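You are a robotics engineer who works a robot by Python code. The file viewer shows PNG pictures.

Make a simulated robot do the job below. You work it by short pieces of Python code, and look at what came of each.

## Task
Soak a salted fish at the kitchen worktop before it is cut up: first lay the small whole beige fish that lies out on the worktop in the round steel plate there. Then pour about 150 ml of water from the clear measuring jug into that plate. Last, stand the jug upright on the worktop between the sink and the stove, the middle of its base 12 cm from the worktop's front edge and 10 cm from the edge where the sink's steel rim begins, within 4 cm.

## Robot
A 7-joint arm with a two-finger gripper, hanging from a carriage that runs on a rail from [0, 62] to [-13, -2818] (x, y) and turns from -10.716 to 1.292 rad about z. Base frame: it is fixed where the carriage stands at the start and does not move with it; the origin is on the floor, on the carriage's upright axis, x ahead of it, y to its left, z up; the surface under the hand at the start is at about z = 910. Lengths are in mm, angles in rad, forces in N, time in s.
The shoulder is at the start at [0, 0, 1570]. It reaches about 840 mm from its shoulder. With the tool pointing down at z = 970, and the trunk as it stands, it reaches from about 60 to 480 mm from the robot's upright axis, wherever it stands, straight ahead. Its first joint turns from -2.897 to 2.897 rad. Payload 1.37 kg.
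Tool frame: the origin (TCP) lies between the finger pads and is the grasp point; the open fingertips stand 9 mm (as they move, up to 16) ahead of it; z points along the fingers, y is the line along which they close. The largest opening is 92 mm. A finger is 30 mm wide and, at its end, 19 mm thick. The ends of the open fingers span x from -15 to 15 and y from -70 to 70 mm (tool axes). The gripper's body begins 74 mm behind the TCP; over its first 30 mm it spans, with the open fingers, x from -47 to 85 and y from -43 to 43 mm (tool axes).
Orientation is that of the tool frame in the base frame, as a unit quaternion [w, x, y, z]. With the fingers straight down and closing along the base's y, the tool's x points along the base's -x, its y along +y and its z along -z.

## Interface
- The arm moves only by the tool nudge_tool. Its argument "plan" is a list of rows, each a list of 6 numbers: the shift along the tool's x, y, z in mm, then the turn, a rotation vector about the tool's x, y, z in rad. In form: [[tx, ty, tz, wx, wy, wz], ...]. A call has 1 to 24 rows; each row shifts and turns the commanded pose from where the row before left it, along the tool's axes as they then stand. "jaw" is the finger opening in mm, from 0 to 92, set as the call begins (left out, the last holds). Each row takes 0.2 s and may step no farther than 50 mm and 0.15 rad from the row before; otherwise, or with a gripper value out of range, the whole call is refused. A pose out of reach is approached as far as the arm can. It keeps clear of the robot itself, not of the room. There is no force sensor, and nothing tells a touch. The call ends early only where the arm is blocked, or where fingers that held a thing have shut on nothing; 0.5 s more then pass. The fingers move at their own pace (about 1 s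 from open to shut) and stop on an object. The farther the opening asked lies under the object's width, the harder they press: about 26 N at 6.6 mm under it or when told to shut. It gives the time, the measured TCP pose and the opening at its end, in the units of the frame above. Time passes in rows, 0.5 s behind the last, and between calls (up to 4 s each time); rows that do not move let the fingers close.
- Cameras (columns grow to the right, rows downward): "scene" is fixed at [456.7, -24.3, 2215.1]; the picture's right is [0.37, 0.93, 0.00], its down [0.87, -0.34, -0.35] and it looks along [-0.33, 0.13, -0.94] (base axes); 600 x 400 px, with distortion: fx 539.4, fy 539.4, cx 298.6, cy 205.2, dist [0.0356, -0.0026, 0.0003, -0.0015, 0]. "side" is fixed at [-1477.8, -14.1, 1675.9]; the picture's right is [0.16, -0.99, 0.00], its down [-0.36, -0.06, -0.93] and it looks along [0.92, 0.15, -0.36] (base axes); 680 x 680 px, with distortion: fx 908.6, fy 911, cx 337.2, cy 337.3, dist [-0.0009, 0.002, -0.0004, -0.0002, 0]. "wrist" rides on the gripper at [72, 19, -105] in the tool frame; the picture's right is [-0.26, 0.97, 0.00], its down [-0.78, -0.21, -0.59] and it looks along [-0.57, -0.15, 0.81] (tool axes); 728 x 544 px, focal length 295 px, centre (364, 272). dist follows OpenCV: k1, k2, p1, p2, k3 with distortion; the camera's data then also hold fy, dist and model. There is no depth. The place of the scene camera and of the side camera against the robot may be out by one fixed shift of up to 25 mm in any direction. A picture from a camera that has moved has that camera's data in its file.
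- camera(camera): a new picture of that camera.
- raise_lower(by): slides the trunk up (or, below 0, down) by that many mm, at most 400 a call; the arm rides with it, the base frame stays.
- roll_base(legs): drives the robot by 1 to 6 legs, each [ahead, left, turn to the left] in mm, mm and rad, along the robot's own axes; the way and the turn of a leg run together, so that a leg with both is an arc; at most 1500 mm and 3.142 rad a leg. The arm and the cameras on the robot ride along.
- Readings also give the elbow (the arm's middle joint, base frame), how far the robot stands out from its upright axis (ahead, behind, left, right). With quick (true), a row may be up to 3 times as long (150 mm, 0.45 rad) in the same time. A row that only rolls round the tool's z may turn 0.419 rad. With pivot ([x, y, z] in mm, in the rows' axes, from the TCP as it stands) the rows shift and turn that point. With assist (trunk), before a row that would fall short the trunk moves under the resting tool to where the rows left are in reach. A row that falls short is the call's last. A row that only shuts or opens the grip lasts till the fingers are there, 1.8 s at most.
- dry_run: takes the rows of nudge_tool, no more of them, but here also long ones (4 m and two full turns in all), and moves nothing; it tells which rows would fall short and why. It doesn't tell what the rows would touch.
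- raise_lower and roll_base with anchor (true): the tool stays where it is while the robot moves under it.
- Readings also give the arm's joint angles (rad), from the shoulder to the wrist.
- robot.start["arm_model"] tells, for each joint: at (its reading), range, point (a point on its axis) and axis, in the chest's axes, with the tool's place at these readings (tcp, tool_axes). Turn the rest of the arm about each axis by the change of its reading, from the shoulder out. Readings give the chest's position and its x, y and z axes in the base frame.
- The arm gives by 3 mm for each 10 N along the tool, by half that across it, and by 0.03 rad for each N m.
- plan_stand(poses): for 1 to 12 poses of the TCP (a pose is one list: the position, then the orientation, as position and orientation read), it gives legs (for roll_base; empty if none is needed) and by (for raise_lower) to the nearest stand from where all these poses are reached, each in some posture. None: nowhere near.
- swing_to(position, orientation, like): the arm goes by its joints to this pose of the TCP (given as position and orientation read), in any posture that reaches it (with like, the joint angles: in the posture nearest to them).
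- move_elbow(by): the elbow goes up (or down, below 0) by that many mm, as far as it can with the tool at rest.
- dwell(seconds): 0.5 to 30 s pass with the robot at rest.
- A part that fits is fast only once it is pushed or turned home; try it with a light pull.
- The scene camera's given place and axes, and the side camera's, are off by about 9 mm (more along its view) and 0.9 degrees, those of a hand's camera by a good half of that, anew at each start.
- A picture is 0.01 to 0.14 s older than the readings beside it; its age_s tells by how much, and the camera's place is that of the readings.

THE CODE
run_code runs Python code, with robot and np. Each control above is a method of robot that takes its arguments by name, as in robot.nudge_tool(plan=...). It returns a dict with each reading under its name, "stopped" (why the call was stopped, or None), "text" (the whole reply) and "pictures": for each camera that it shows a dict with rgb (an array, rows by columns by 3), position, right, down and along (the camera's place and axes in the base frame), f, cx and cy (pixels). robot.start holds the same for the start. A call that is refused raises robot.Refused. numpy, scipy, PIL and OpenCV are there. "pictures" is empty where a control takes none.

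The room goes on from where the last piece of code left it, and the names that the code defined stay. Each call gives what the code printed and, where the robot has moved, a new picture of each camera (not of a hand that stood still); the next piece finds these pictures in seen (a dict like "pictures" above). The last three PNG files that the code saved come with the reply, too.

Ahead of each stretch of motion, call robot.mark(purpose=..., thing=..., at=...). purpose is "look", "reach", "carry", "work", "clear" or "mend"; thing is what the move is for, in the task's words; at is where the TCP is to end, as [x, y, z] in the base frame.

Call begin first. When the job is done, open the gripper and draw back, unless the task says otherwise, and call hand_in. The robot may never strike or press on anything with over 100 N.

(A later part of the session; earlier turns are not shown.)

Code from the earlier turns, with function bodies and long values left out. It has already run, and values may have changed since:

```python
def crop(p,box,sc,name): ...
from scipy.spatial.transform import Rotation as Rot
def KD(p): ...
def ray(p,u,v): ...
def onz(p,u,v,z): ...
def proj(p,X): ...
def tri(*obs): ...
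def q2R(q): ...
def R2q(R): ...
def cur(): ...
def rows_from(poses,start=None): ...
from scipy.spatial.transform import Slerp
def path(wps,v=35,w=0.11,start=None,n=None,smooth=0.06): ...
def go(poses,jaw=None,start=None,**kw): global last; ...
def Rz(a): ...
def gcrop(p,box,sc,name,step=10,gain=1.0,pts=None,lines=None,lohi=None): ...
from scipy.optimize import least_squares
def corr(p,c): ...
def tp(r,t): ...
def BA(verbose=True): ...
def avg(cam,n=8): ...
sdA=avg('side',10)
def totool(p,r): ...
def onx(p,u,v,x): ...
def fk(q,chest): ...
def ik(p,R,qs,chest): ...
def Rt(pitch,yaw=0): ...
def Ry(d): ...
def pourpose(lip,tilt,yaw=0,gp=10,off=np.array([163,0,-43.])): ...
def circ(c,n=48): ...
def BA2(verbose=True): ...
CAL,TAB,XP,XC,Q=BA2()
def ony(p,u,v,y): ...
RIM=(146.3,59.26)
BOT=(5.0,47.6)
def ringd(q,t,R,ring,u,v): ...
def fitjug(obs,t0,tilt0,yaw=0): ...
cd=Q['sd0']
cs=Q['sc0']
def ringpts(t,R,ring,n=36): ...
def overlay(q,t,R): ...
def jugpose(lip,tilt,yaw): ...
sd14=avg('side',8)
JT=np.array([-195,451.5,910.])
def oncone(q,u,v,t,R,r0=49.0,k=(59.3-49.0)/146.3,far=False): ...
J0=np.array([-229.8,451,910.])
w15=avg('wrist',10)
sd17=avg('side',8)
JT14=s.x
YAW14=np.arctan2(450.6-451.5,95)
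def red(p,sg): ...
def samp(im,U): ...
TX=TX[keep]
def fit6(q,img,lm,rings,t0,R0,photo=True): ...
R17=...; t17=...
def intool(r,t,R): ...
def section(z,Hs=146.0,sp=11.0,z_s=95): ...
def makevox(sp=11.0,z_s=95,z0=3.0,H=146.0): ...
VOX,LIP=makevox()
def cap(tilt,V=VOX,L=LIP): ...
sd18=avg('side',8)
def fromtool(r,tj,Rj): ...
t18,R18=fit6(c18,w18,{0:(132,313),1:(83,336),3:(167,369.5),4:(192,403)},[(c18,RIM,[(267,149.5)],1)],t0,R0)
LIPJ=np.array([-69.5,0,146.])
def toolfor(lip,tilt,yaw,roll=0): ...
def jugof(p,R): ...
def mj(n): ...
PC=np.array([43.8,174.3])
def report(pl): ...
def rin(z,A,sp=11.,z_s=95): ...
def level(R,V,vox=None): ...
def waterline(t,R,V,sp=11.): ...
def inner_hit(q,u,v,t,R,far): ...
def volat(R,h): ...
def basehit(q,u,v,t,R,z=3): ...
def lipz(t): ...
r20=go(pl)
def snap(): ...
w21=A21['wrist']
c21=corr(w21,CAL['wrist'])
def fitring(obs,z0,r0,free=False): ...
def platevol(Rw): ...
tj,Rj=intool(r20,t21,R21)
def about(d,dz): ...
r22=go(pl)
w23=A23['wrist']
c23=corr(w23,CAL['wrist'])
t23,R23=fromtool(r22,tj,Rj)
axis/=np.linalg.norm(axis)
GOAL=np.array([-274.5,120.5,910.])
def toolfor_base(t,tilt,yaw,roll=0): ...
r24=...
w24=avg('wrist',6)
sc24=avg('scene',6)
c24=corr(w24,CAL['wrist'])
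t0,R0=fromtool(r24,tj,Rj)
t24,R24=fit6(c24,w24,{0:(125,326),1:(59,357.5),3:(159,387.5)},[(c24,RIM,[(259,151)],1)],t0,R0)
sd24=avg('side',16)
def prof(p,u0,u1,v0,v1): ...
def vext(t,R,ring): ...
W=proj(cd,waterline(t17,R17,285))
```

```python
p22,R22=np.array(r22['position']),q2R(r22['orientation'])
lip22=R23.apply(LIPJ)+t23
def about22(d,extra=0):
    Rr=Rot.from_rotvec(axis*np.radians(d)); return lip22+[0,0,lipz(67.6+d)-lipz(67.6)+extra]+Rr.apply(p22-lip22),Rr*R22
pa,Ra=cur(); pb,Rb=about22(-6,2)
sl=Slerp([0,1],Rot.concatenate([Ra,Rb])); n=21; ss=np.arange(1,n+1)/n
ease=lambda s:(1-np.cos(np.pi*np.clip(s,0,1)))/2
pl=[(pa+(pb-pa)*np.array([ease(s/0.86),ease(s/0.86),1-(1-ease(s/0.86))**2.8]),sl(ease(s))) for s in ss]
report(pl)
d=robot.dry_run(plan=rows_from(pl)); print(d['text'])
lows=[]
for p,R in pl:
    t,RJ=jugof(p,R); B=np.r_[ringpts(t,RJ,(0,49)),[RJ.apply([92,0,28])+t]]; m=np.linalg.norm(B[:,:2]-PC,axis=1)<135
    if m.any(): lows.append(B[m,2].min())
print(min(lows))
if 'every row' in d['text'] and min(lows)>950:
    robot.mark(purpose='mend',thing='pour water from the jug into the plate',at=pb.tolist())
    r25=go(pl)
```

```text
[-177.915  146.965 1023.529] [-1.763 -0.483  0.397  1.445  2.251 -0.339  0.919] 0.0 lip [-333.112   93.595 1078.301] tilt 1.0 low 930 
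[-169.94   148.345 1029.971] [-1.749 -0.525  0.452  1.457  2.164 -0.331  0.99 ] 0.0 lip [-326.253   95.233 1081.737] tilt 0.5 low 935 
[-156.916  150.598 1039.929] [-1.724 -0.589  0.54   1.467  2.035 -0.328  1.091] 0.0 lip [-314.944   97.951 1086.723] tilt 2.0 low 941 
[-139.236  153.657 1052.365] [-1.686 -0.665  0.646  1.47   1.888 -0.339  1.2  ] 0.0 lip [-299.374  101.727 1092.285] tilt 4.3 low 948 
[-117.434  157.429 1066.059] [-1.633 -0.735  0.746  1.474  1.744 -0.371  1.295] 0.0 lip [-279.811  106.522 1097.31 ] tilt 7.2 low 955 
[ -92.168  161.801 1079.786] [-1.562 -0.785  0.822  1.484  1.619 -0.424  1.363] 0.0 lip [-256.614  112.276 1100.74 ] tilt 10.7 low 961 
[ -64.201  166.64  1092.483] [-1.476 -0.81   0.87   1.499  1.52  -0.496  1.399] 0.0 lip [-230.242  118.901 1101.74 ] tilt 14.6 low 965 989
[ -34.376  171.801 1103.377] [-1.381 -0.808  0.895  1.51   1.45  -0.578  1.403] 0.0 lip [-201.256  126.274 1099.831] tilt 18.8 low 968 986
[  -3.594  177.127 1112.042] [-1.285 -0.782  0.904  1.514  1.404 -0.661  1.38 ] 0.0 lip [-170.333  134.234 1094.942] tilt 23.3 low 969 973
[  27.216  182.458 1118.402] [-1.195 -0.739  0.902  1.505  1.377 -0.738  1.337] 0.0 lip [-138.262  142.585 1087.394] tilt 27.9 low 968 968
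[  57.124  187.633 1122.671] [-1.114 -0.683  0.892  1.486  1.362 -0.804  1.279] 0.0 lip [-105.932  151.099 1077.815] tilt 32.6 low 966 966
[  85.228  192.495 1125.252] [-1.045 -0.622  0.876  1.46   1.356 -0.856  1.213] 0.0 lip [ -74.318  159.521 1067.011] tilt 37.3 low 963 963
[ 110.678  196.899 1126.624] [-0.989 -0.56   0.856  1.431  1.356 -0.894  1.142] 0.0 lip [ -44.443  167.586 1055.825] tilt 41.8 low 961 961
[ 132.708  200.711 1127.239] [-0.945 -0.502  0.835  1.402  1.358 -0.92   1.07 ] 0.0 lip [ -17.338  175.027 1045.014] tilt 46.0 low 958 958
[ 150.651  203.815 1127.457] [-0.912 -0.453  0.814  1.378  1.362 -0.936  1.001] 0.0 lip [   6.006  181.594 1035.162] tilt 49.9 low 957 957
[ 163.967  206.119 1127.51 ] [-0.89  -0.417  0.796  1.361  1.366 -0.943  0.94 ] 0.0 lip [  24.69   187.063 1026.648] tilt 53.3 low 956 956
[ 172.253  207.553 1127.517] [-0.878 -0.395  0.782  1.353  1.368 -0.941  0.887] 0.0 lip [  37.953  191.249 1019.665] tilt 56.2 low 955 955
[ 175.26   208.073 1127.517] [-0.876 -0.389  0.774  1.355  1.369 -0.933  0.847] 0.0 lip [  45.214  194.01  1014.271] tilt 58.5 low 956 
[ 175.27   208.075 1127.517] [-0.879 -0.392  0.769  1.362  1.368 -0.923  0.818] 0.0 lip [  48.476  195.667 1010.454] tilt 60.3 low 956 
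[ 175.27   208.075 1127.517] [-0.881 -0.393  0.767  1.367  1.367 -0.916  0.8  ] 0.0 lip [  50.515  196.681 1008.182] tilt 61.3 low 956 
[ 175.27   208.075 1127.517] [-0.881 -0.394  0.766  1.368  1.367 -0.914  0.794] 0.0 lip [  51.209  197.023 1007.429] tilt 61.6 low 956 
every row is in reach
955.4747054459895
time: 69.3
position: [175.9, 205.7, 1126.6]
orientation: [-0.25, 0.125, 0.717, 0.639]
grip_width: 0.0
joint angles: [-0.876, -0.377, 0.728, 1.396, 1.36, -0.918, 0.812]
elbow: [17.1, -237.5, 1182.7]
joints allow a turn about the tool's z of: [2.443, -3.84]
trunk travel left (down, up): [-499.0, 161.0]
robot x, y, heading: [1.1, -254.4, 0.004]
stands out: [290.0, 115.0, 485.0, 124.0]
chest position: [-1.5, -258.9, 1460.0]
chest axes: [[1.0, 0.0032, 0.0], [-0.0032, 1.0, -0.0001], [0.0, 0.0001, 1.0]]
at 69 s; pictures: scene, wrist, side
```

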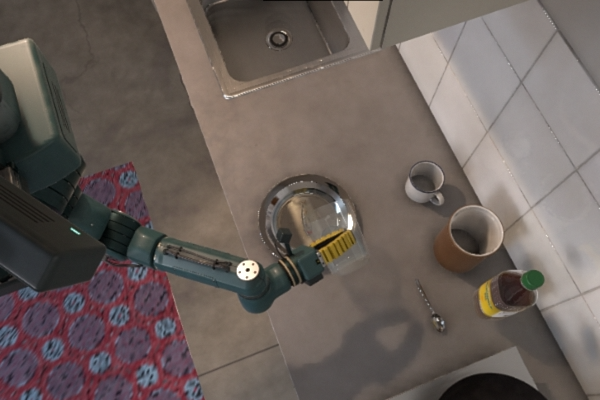

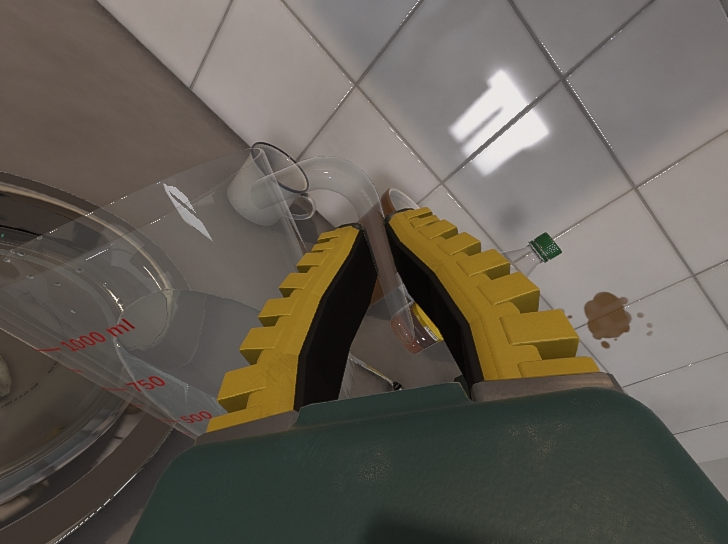

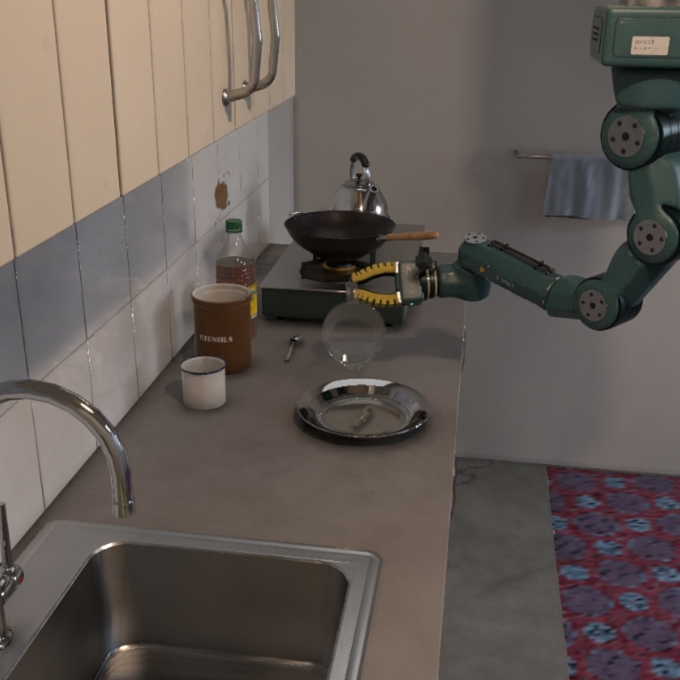

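```python
P25=seen
w25=avg('wrist',6); sd25=avg('side',6); c25=corr(w25,CAL['wrist'])
def fitrel(r,w,c):
    t0,R0=fromtool(r,tj,Rj); piv=np.array([95,0,93.]); P_=R0.apply(piv)+t0
    U23=proj(c23,R23.apply(TX)+t23); x=np.zeros(6)
    for sg in(2.5,1.2):
        ref=samp(red(w23,sg),U23); im=red(w,sg)
        def mk(x):
            R=Rot.from_rotvec(x[3:]/100)*R0; return P_+x[:3]-R.apply(piv),R
        def f(x):
            t,R=mk(x); return np.r_[(samp(im,proj(c,R.apply(TX)+t))-ref)*8,x[:3]/0.5]
        x=least_squares(f,x).x
    t,R=mk(x); print(x,'tilt',np.degrees(np.arccos(R.apply([0,0,1])[2])),'nominal',np.degrees(np.arccos(R0.apply([0,0,1])[2])),'y',R.apply([0,1,0])); return t,R
fitrel(r20,w21,c21); fitrel(r22,w23,c23); t25,R25=fitrel(r25,w25,c25)
gcrop(w25,(0,130,330,500),3.5,'a.png',lohi=(20,150),step=20,pts=proj(c25,waterline(t25,R25,167)))
gcrop(sd25,(312,290,395,380),12,'b.png',lohi=(40,110),pts=proj(cd,waterline(t25,R25,167))[::3])
```

```text
wrist noise 1.6784794 None
side noise 0.68835104 None
[ 1.319  1.191  0.157  1.09  -0.696 -1.103] tilt 64.84767041655604 nominal 64.35786449713254 y [-0.163  0.986 -0.029]
[0. 0. 0. 0. 0. 0.] tilt 67.64399141269661 nominal 67.64399141269661 y [-0.171  0.985 -0.035]
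[ 1.908  0.505 -1.061  0.078 -1.341 -0.758] tilt 61.860261140894664 nominal 61.09396550010874 y [-0.166  0.985 -0.039]
at 70 s; pictures: a.png, b.png
```

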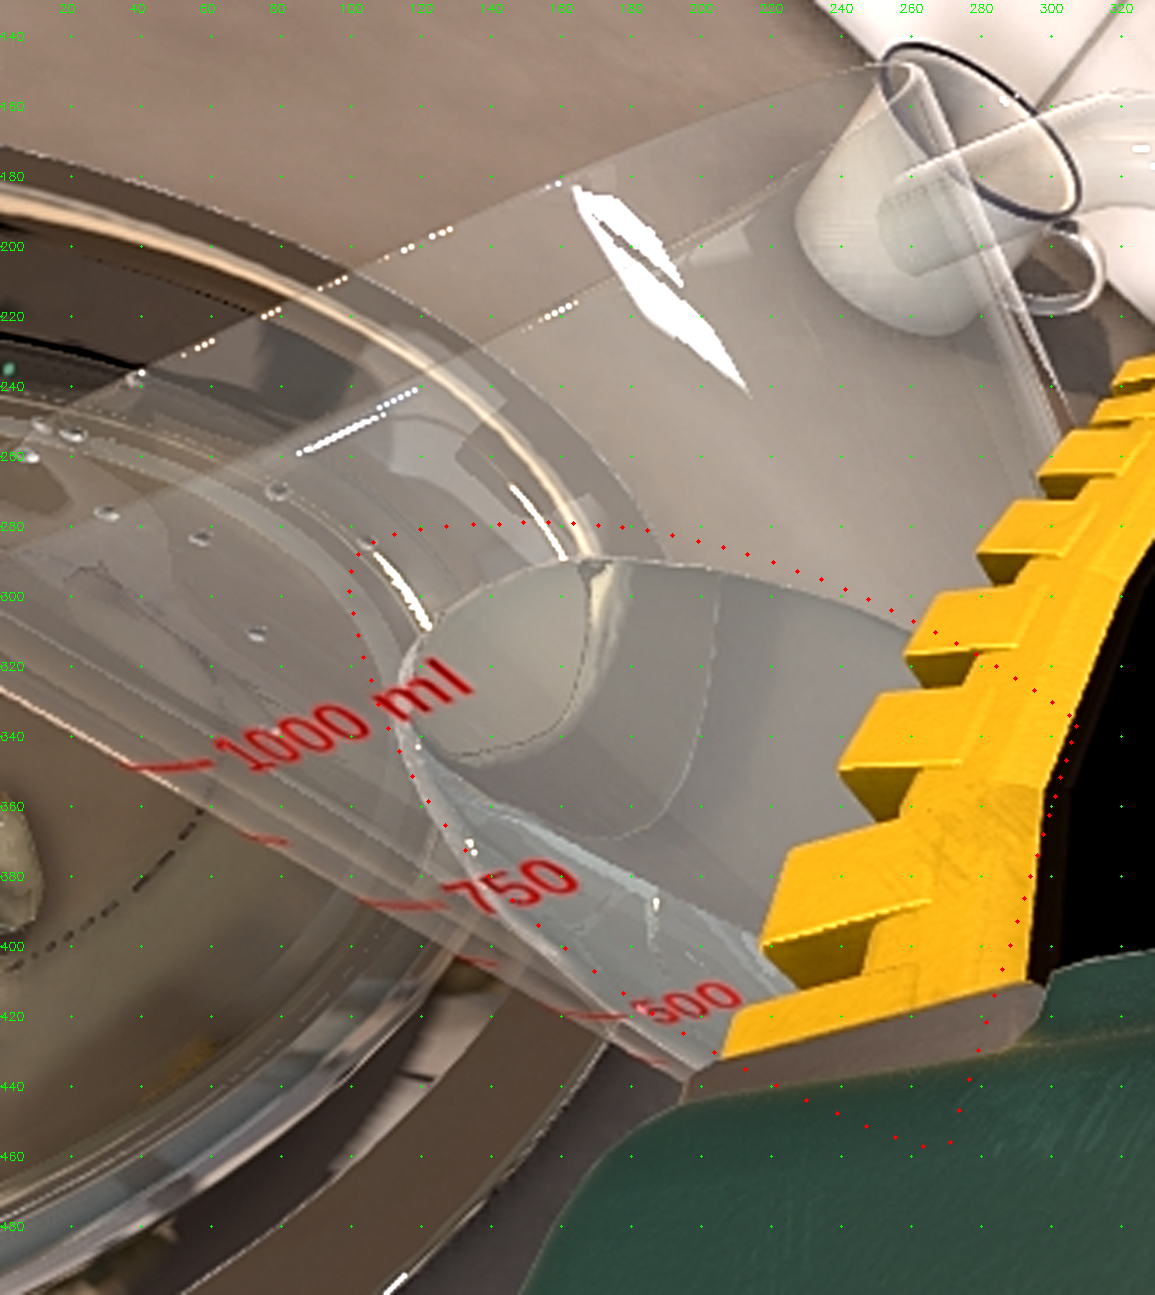

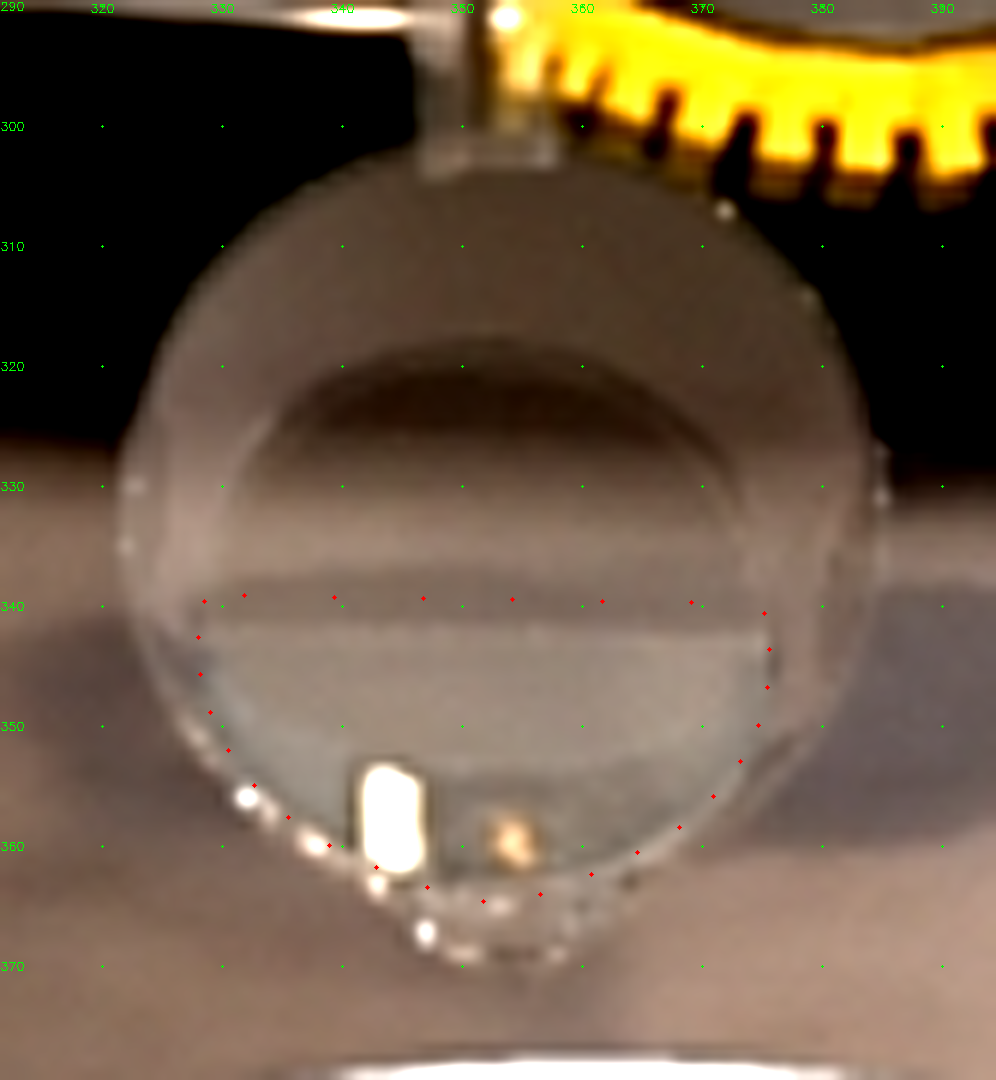

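```python
p0,R0=cur(); lip0=jugof(p0,R0)[1].apply(LIPJ)+jugof(p0,R0)[0]
pl=[about(8.05*u,-21.5*u) for u in mj(9)]
robot.mark(purpose='work',thing='pour water from the jug into the plate',at=pl[-1][0].tolist())
r26=go(pl)
t26,R26=fromtool(r26,tj,Rj); print(np.degrees(np.arccos(R26.apply([0,0,1])[2])),R26.apply(LIPJ)+t26)
```

```text
time: 72.2
position: [158.4, 203.7, 1120.5]
orientation: [-0.198, 0.076, 0.723, 0.657]
grip_width: 0.0
joint angles: [-0.92, -0.419, 0.707, 1.447, 1.347, -0.862, 0.668]
elbow: [6.3, -244.7, 1180.0]
joints allow a turn about the tool's z of: [2.793, -3.665]
trunk travel left (down, up): [-499.0, 161.0]
robot x, y, heading: [1.1, -254.4, 0.004]
stands out: [290.0, 116.0, 483.0, 131.0]
chest position: [-1.5, -259.0, 1460.0]
chest axes: [[1.0, 0.0032, -0.0001], [-0.0032, 1.0, -0.0001], [0.0001, 0.0001, 1.0]]
69.5549219177109 [ 51.742 196.223 984.476]
at 72 s; pictures: scene, wrist, side
```

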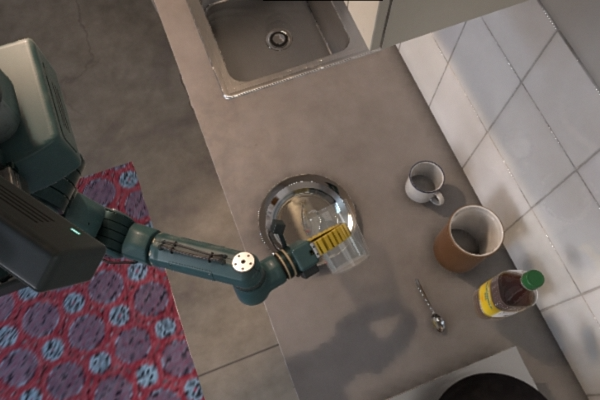

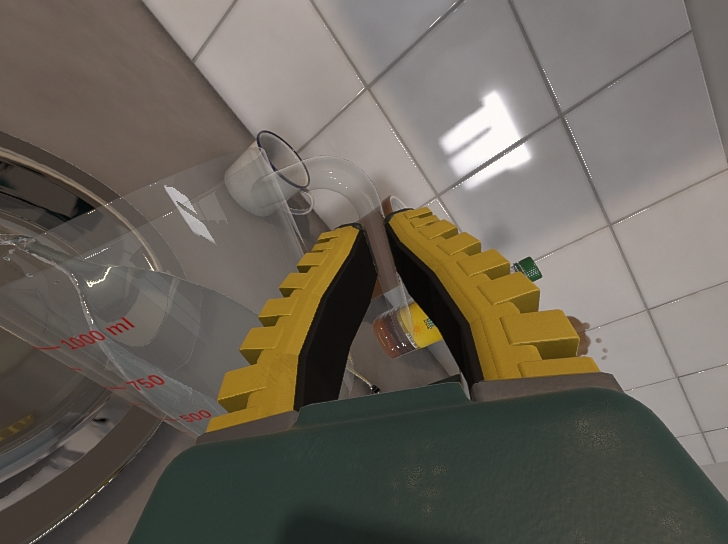

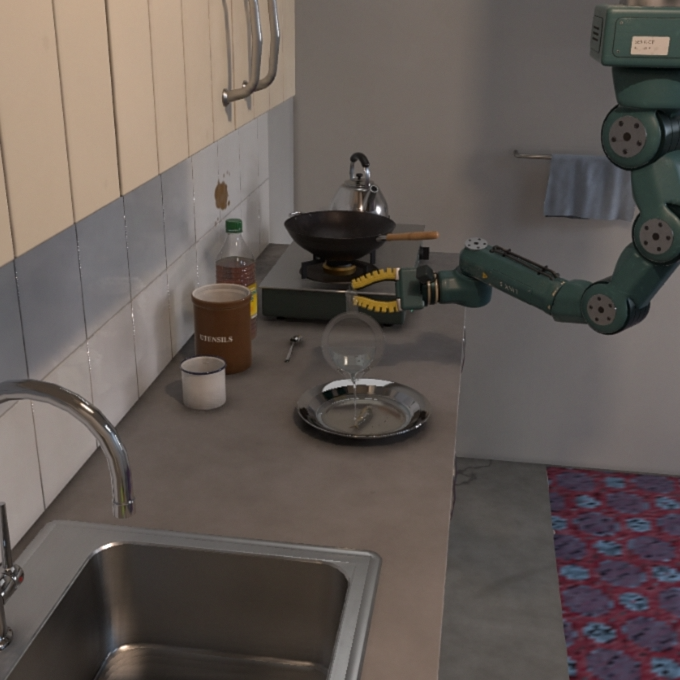

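```python
P26=seen
A27=snap(); w27=A27['wrist']; sd27=A27['side']; c27=corr(w27,CAL['wrist'])
t27,R27=fitrel(r26,w27,c27)
gcrop(w27,(0,120,330,500),3.5,'a.png',lohi=(20,150),step=20)
gcrop(sd27,(312,295,395,385),12,'b.png',lohi=(40,110))
gcrop(sd27,(290,370,440,450),8,'c.png',lohi=(25,140))
```

```text
[ 1.096  0.362 -0.264 -0.549 -0.714 -0.827] tilt 69.9131150384547 nominal 69.5549219177109 y [-0.157  0.987 -0.039]
at 76 s; pictures: a.png, b.png, c.png
```

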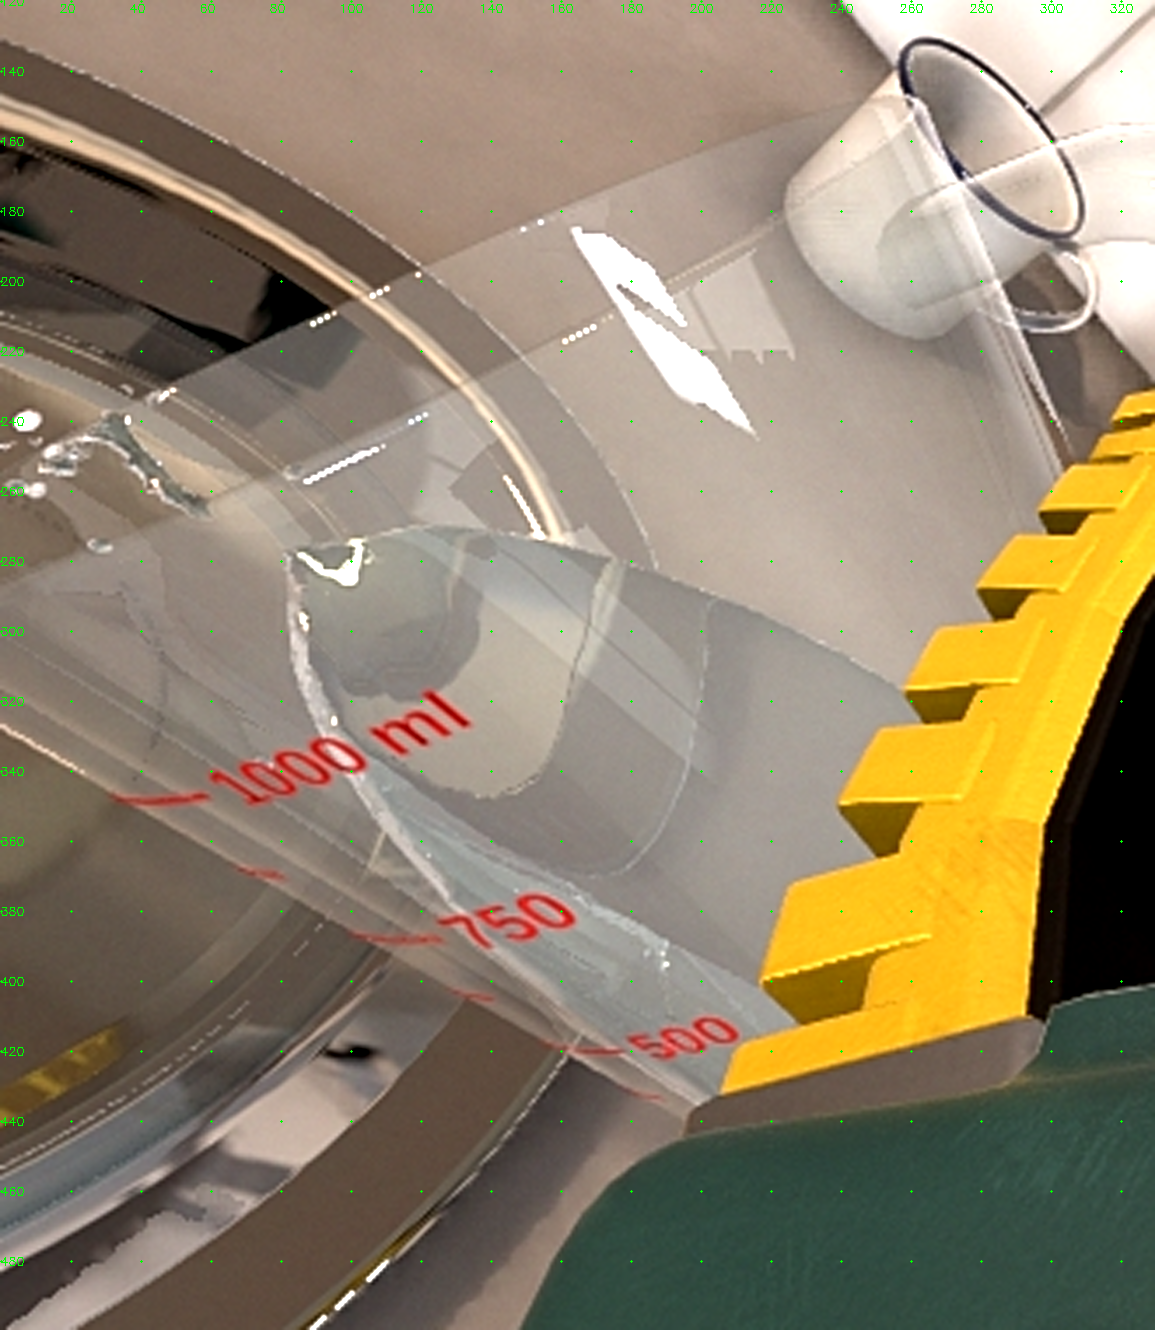

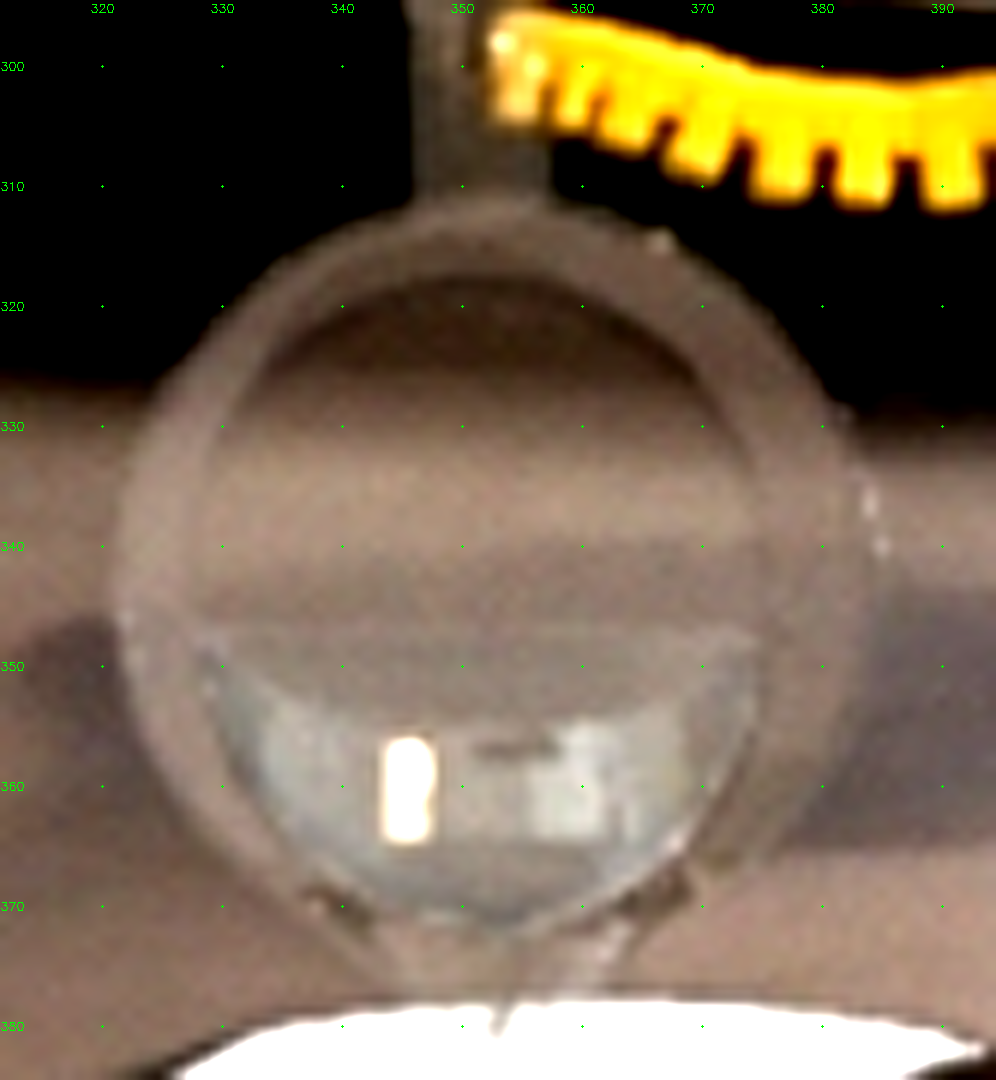

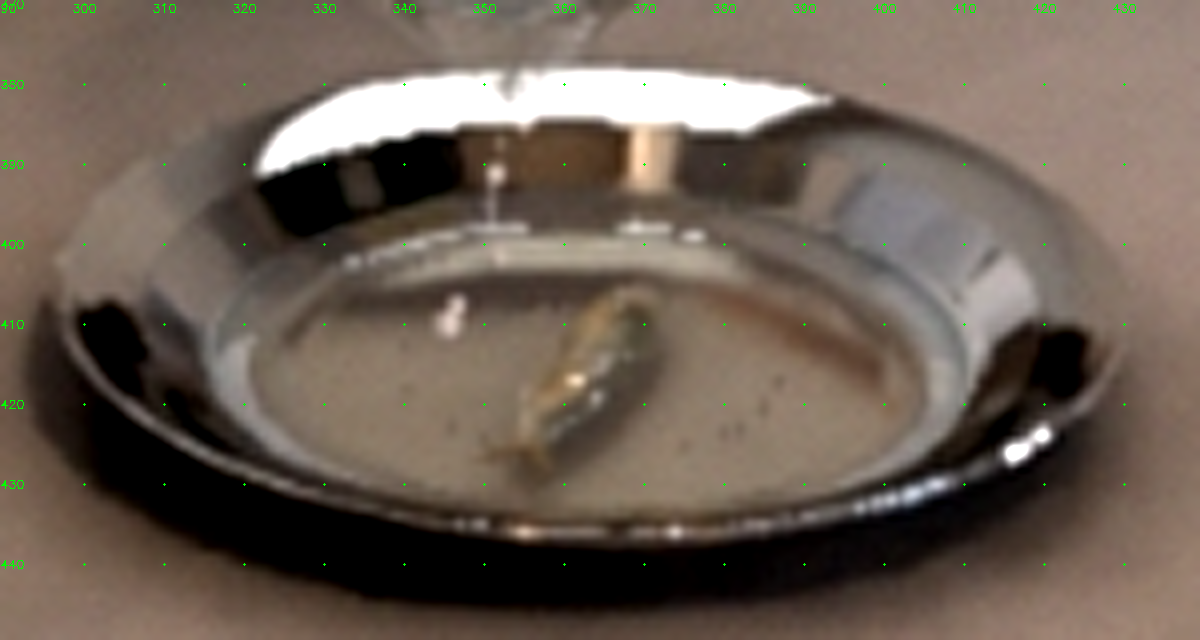

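```python
p0,R0=cur(); lip0=R26.apply(LIPJ)+t26
back=[about(-d,lipz(69.7-d)-lipz(69.7)+0.4*d) for d in(1.3,3.9,7.4,11.1,14.8,18.5,22.2)]
pa,Ra=back[-1]
tj0,Rj0=tj,Rj
tj,Rj=intool(r24,t24,R24)
pb,Rb=toolfor_base(GOAL+[0,0,14],0,26)
sl=Slerp([0,1],Rot.concatenate([Ra,Rb])); n=17; ss=np.arange(1,n+1)/n
car=[(pa+(pb-pa)*np.array([u,u,0.4*u+0.6*u**3]),sl(1-(1-s)**1.4)) for u,s in zip(mj(n),ss)]
pl=back+car
lows=[]
for p,R in pl:
    t,RJ=jugof(p,R); B=np.r_[ringpts(t,RJ,(0,49)),[RJ.apply([92,0,28])+t]]; m=np.linalg.norm(B[:,:2]-PC,axis=1)<135
    if m.any(): lows.append(B[m,2].min())
print(min(lows))
if min(lows)>950:
    robot.mark(purpose='carry',thing='clear measuring jug',at=(pb-[0,0,14]).tolist())
    r28=go(pl)
    w28=avg('wrist',6); sd28=avg('side',12); c28=corr(w28,CAL['wrist'])
    t0,R0=fromtool(r28,tj,Rj)
    t28,R28=fit6(c28,w28,None,[(c28,RIM,[(259,151)],1)],t0,R0)
    gcrop(w28,(110,340,260,450),8,'a.png',lohi=(40,130),pts=np.r_[proj(c28,waterline(t28,R28,135)),proj(c28,waterline(t28,R28,165))])
    gcrop(sd28,(325,395,435,535),8,'b.png',lohi=(45,140),pts=np.r_[overlay(cd,t28,R28)[:74],proj(cd,waterline(t28,R28,135))[::3]])
    print(prof(sd28,367,372,473,484),prof(sd28,367,372,506,528),sep='\n'); print(vext(t28,R28,BOT),[(z,vext(t28,R28,(z,46.8+.078*z))) for z in(20,22,25)])
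```

```text
964.2745688301828
time: 82.1
position: [-184.5, 149.8, 1018.2]
orientation: [0.612, -0.392, -0.585, -0.359]
grip_width: 0.0
joint angles: [-1.773, -0.426, 0.332, 1.435, 2.325, -0.34, 0.852]
elbow: [5.3, -303.2, 1159.3]
joints allow a turn about the tool's z of: [2.443, -3.84]
trunk travel left (down, up): [-499.0, 161.0]
robot x, y, heading: [1.1, -254.4, 0.004]
stands out: [290.0, 207.0, 432.0, 136.0]
chest position: [-1.4, -258.9, 1460.0]
chest axes: [[1.0, 0.0032, 0.0001], [-0.0032, 1.0, -0.0001], [-0.0001, 0.0001, 1.0]]
wrist noise 3.7074537 None
side noise 0.74329406 None
t [-275.593  119.412  927.908] yaw,tilt,roll [26.682 -0.395 -0.003] cost 30.5152005099147 sd [0.769 0.362 0.746 0.358 0.916 0.736]
[(473, 75.6, 10.8), (474, 74.0, 11.3), (475, 75.3, 11.3), (476, 75.4, 10.7), (477, 69.0, 9.7), (478, 69.4, 9.6), (479, 74.4, 10.4), (480, 77.2, 11.3), (481, 78.1, 11.9), (482, 79.0, 12.0), (483, 81.2, 12.0)]
[(506, 85.8, 10.8), (507, 85.7, 10.5), (508, 85.0, 10.2), (509, 83.4, 9.9), (510, 83.3, 10.1), (511, 89.8, 11.2), (512, 94.2, 12.4), (513, 94.6, 13.1), (514, 94.6, 13.3), (515, 95.0, 13.8), (516, 94.7, 14.4), (517, 91.5, 15.0), (518, 90.9, 15.2), (519, 92.9, 14.8), (520, 94.8, 14.7), (521, 89.4, 15.2), (522, 79.9, 16.3), (523, 77.1, 16.9), (524, 75.0, 17.2), (525, 74.3, 17.3), (526, 74.5, 17.5), (527, 74.8, 17.9)]
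(np.float64(485.92), np.float64(519.18), np.float64(341.09), np.float64(403.08)) [(20, (np.float64(477.39), np.float64(510.77), np.float64(340.7), np.float64(403.94))), (22, (np.float64(476.23), np.float64(509.66), np.float64(340.62), np.float64(404.09))), (25, (np.float64(474.49), np.float64(508.0), np.float64(340.49), np.float64(404.32)))]
at 82 s; pictures: scene, wrist, side, a.png, b.png
```

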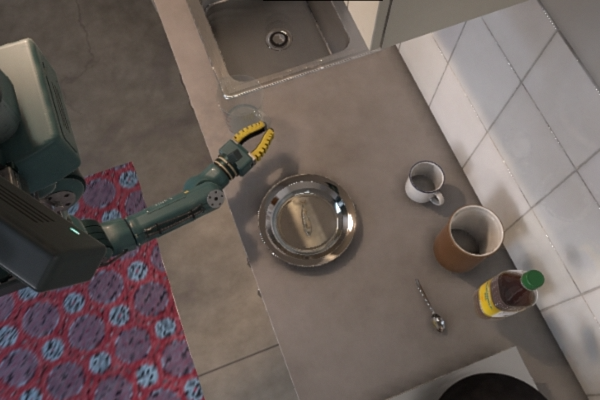

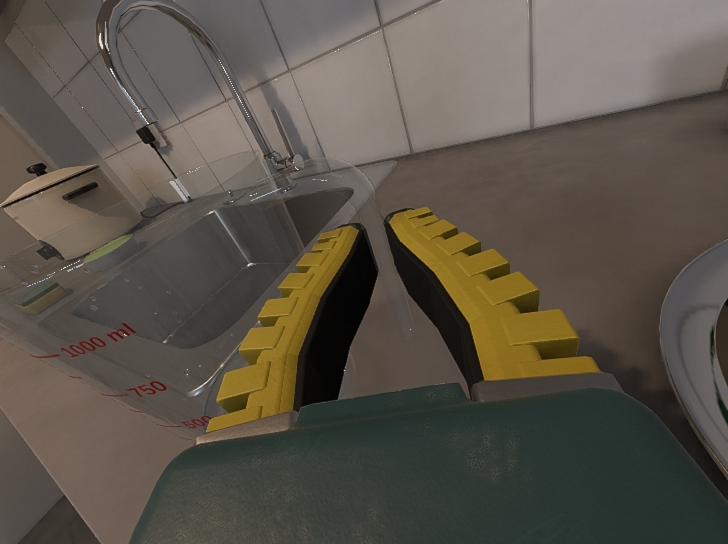

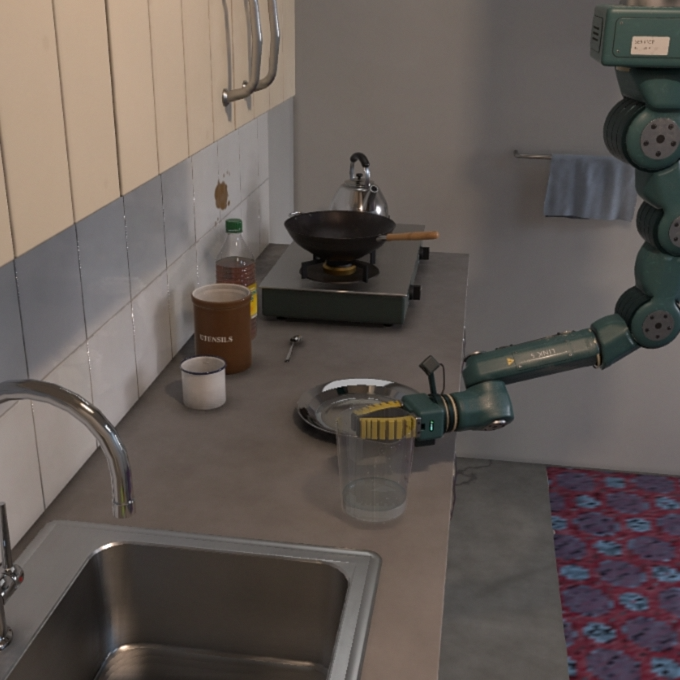

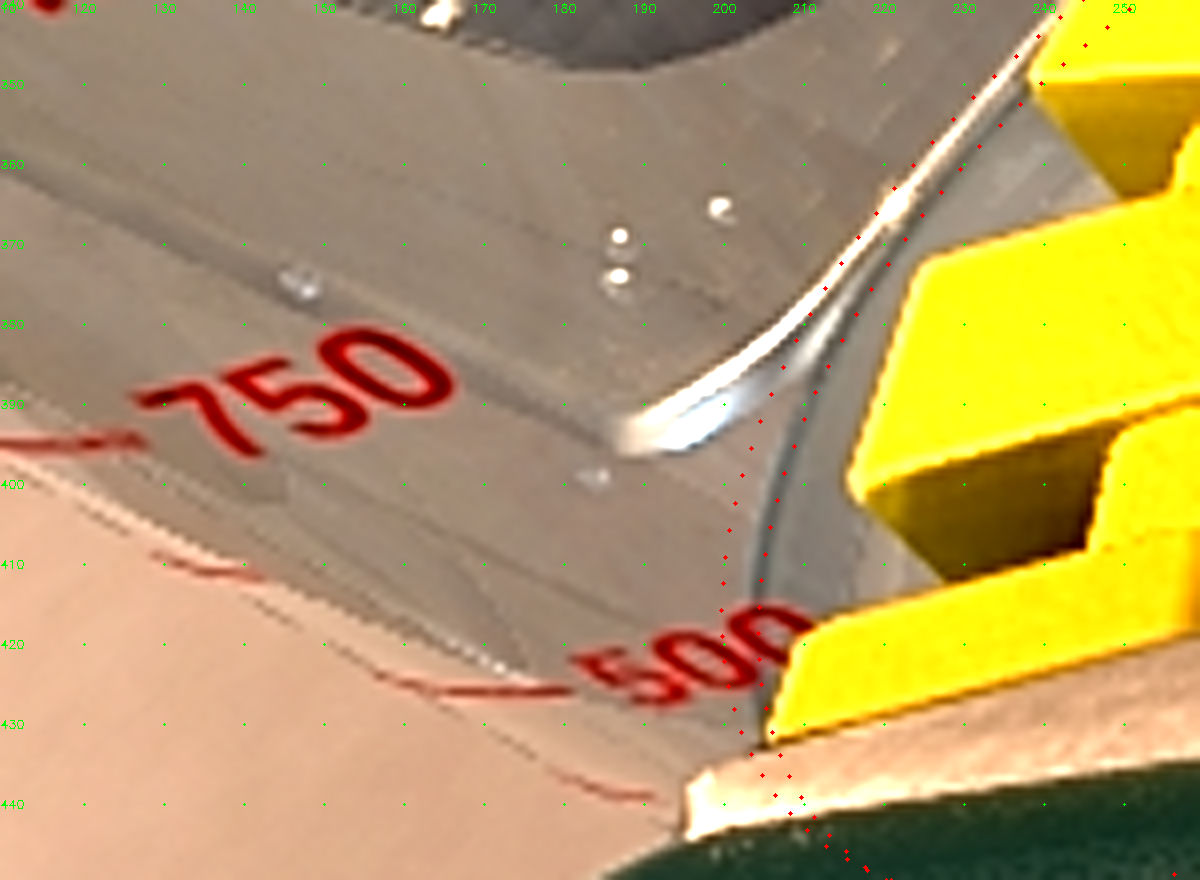

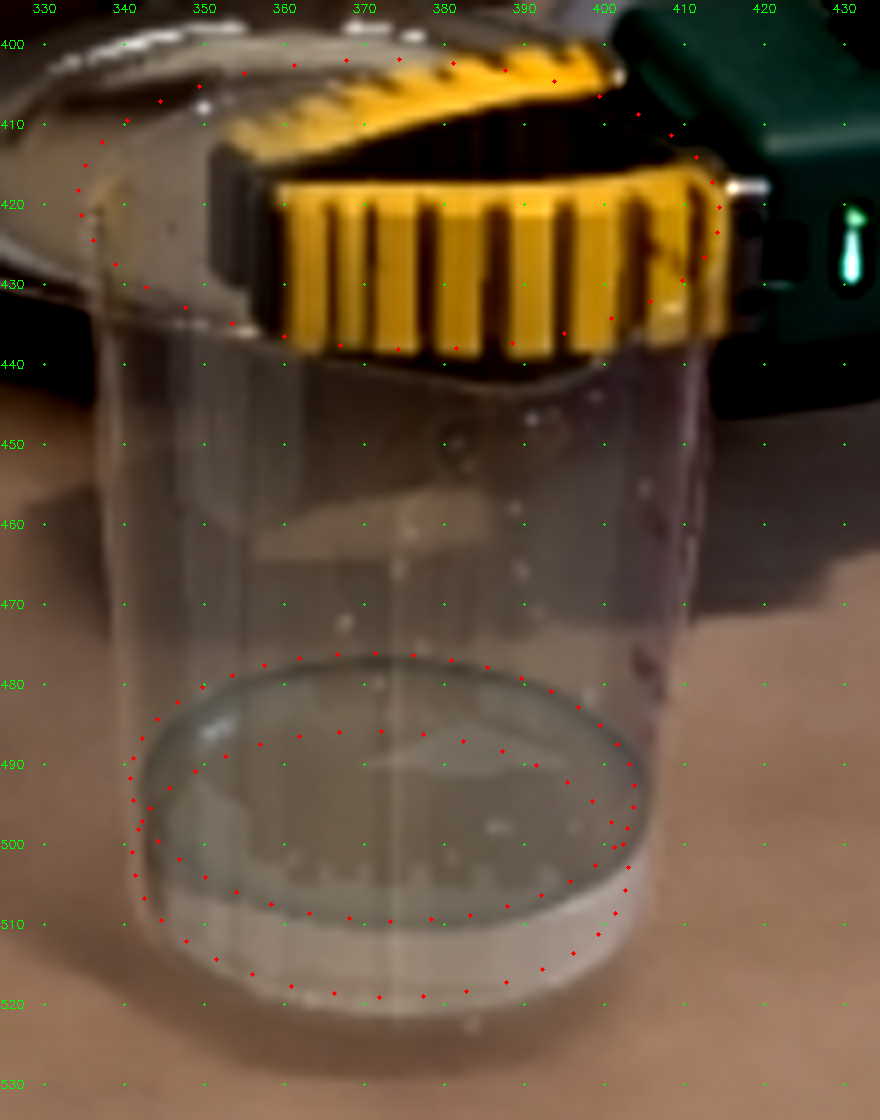

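```python
p,R=cur(); tgt=np.array([p[0]+1,p[1]+1.5,1000.8])
robot.mark(purpose='carry',thing='clear measuring jug',at=tgt.tolist())
r29=go([(p+(tgt-p)*u,R) for u in mj(5)])
if r29['position'][2]<1003:
    robot.mark(purpose='clear',thing='clear measuring jug',at=(tgt+R.apply([0,0,-110])+[0,0,50]).tolist())
    last=r30=robot.nudge_tool(plan=[[0]*6],jaw=28); print(last['text'])
```

```text
time: 83.4
position: [-183.3, 151.6, 1002.3]
orientation: [0.615, -0.394, -0.582, -0.358]
grip_width: 0.0
joint angles: [-1.754, -0.358, 0.26, 1.375, 2.41, -0.401, 0.761]
elbow: [4.8, -296.1, 1155.5]
joints allow a turn about the tool's z of: [2.443, -3.84]
trunk travel left (down, up): [-499.0, 161.0]
robot x, y, heading: [1.1, -254.4, 0.004]
stands out: [290.0, 206.0, 434.0, 124.0]
chest position: [-1.4, -258.7, 1460.2]
chest axes: [[1.0, 0.0031, 0.0002], [-0.0031, 1.0, 0.0002], [-0.0002, -0.0002, 1.0]]
time: 84.0
position: [-184.3, 152.0, 999.1]
orientation: [0.613, -0.392, -0.585, -0.358]
grip_width: 29.2
joint angles: [-1.754, -0.356, 0.258, 1.372, 2.412, -0.4, 0.752]
elbow: [3.4, -289.7, 1156.6]
joints allow a turn about the tool's z of: [2.443, -3.84]
trunk travel left (down, up): [-499.0, 161.0]
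robot x, y, heading: [1.1, -254.4, 0.004]
stands out: [290.0, 216.0, 438.0, 124.0]
chest position: [-1.5, -258.9, 1460.0]
chest axes: [[1.0, 0.0032, 0.0], [-0.0032, 1.0, 0.0], [0.0, 0.0, 1.0]]
at 84 s; pictures: scene, wrist, side
```

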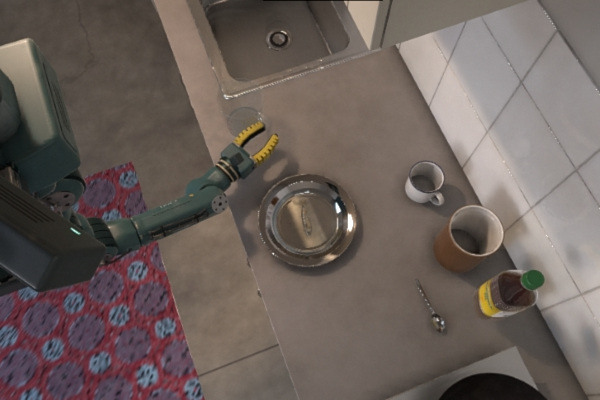

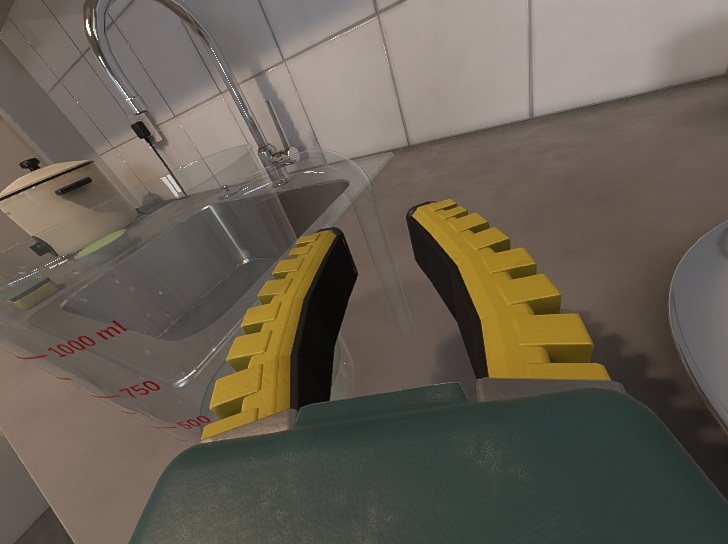

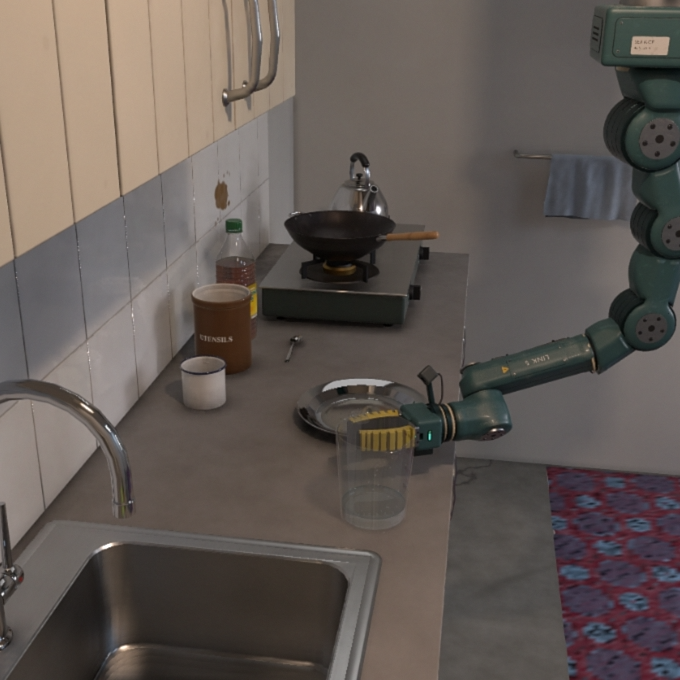

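```python
p,R=cur()
e=p+R.apply([0,25,-115])+[0,0,35]
pl=path([(p+R.apply([0,1,-50]),R),(e,R)],v=20)
d=robot.dry_run(plan=rows_from(pl)); print(d['text'])
q=np.array(last['joint angles'])
for a,b in pl: q,er=ik(a,b,q,last['chest position'])
print(e,q,er)
if 'every row' in d['text']:
    robot.mark(purpose='clear',thing='clear measuring jug',at=e.tolist())
    r31=go(pl)
    sdF=avg('side',12); scF=avg('scene',10); wF=avg('wrist',8); cF=corr(wF,CAL['wrist'])
    Wl=ringpts(GOAL,Rz(0),(22,48.5))
    gcrop(sdF,(320,400,460,560),7,'a.png',lohi=(45,140),pts=np.r_[overlay(cd,GOAL,Rz(0))[:74],proj(cd,Wl)])
    gcrop(scF,(185,50,375,280),5,'b.png',lohi=(30,170),pts=overlay(cs,GOAL,Rz(0))[:74:2])
    gcrop(wF,(100,80,400,340),4,'c.png',lohi=(30,150),step=20,pts=np.r_[overlay(cF,GOAL,Rz(0))[:74],proj(cF,Wl)])
    print(prof(sdF,367,372,481,492),prof(sdF,367,372,514,536),sep='\n'); print(vext(GOAL,Rz(0),BOT),[(z,vext(GOAL,Rz(0),(z,46.8+.078*z))) for z in(20,22,25)])
```

```text
every row is in reach
[-111.646   59.451 1031.631] [-1.47  -0.799  0.393  1.707  1.99  -0.612  1.139] 0.002451817163142099
time: 86.2
position: [-110.1, 58.9, 1034.3]
orientation: [0.612, -0.393, -0.585, -0.357]
grip_width: 29.2
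joint angles: [-1.463, -0.806, 0.401, 1.709, 1.981, -0.613, 1.147]
elbow: [-17.1, -401.0, 1197.7]
joints allow a turn about the tool's z of: [1.92, -4.189]
trunk travel left (down, up): [-499.0, 161.0]
robot x, y, heading: [1.1, -254.4, 0.004]
stands out: [290.0, 143.0, 345.0, 203.0]
chest position: [-1.5, -258.9, 1460.0]
chest axes: [[1.0, 0.0032, 0.0], [-0.0032, 1.0, 0.0], [0.0, 0.0, 1.0]]
side noise 0.7430735 None
scene noise 0.76316077 None
wrist noise 5.542581 None
[(481, 83.8, 14.2), (482, 82.7, 14.0), (483, 82.1, 13.6), (484, 79.0, 12.0), (485, 74.7, 10.5), (486, 74.5, 10.1), (487, 75.8, 10.7), (488, 77.6, 11.5), (489, 79.0, 12.0), (490, 79.6, 12.2), (491, 82.0, 11.9)]
[(514, 84.7, 11.1), (515, 84.6, 10.7), (516, 83.7, 10.1), (517, 82.5, 9.9), (518, 83.4, 10.7), (519, 91.5, 12.0), (520, 94.5, 13.2), (521, 94.9, 13.5), (522, 94.7, 13.5), (523, 94.2, 13.6), (524, 94.1, 13.7), (525, 94.4, 13.7), (526, 96.2, 13.3), (527, 101.6, 13.3), (528, 96.0, 14.2), (529, 87.7, 16.4), (530, 82.2, 18.6), (531, 82.7, 20.3), (532, 84.9, 21.3), (533, 86.9, 22.0), (534, 89.2, 22.4), (535, 89.9, 22.4)]
(np.float64(495.1), np.float64(529.13), np.float64(340.35), np.float64(401.99)) [(20, (np.float64(486.68), np.float64(520.85), np.float64(339.98), np.float64(402.87))), (22, (np.float64(485.53), np.float64(519.77), np.float64(339.9), np.float64(403.02))), (25, (np.float64(483.81), np.float64(518.13), np.float64(339.77), np.float64(403.25)))]
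at 86 s; pictures: scene, wrist, side, a.png, b.png, c.png
```

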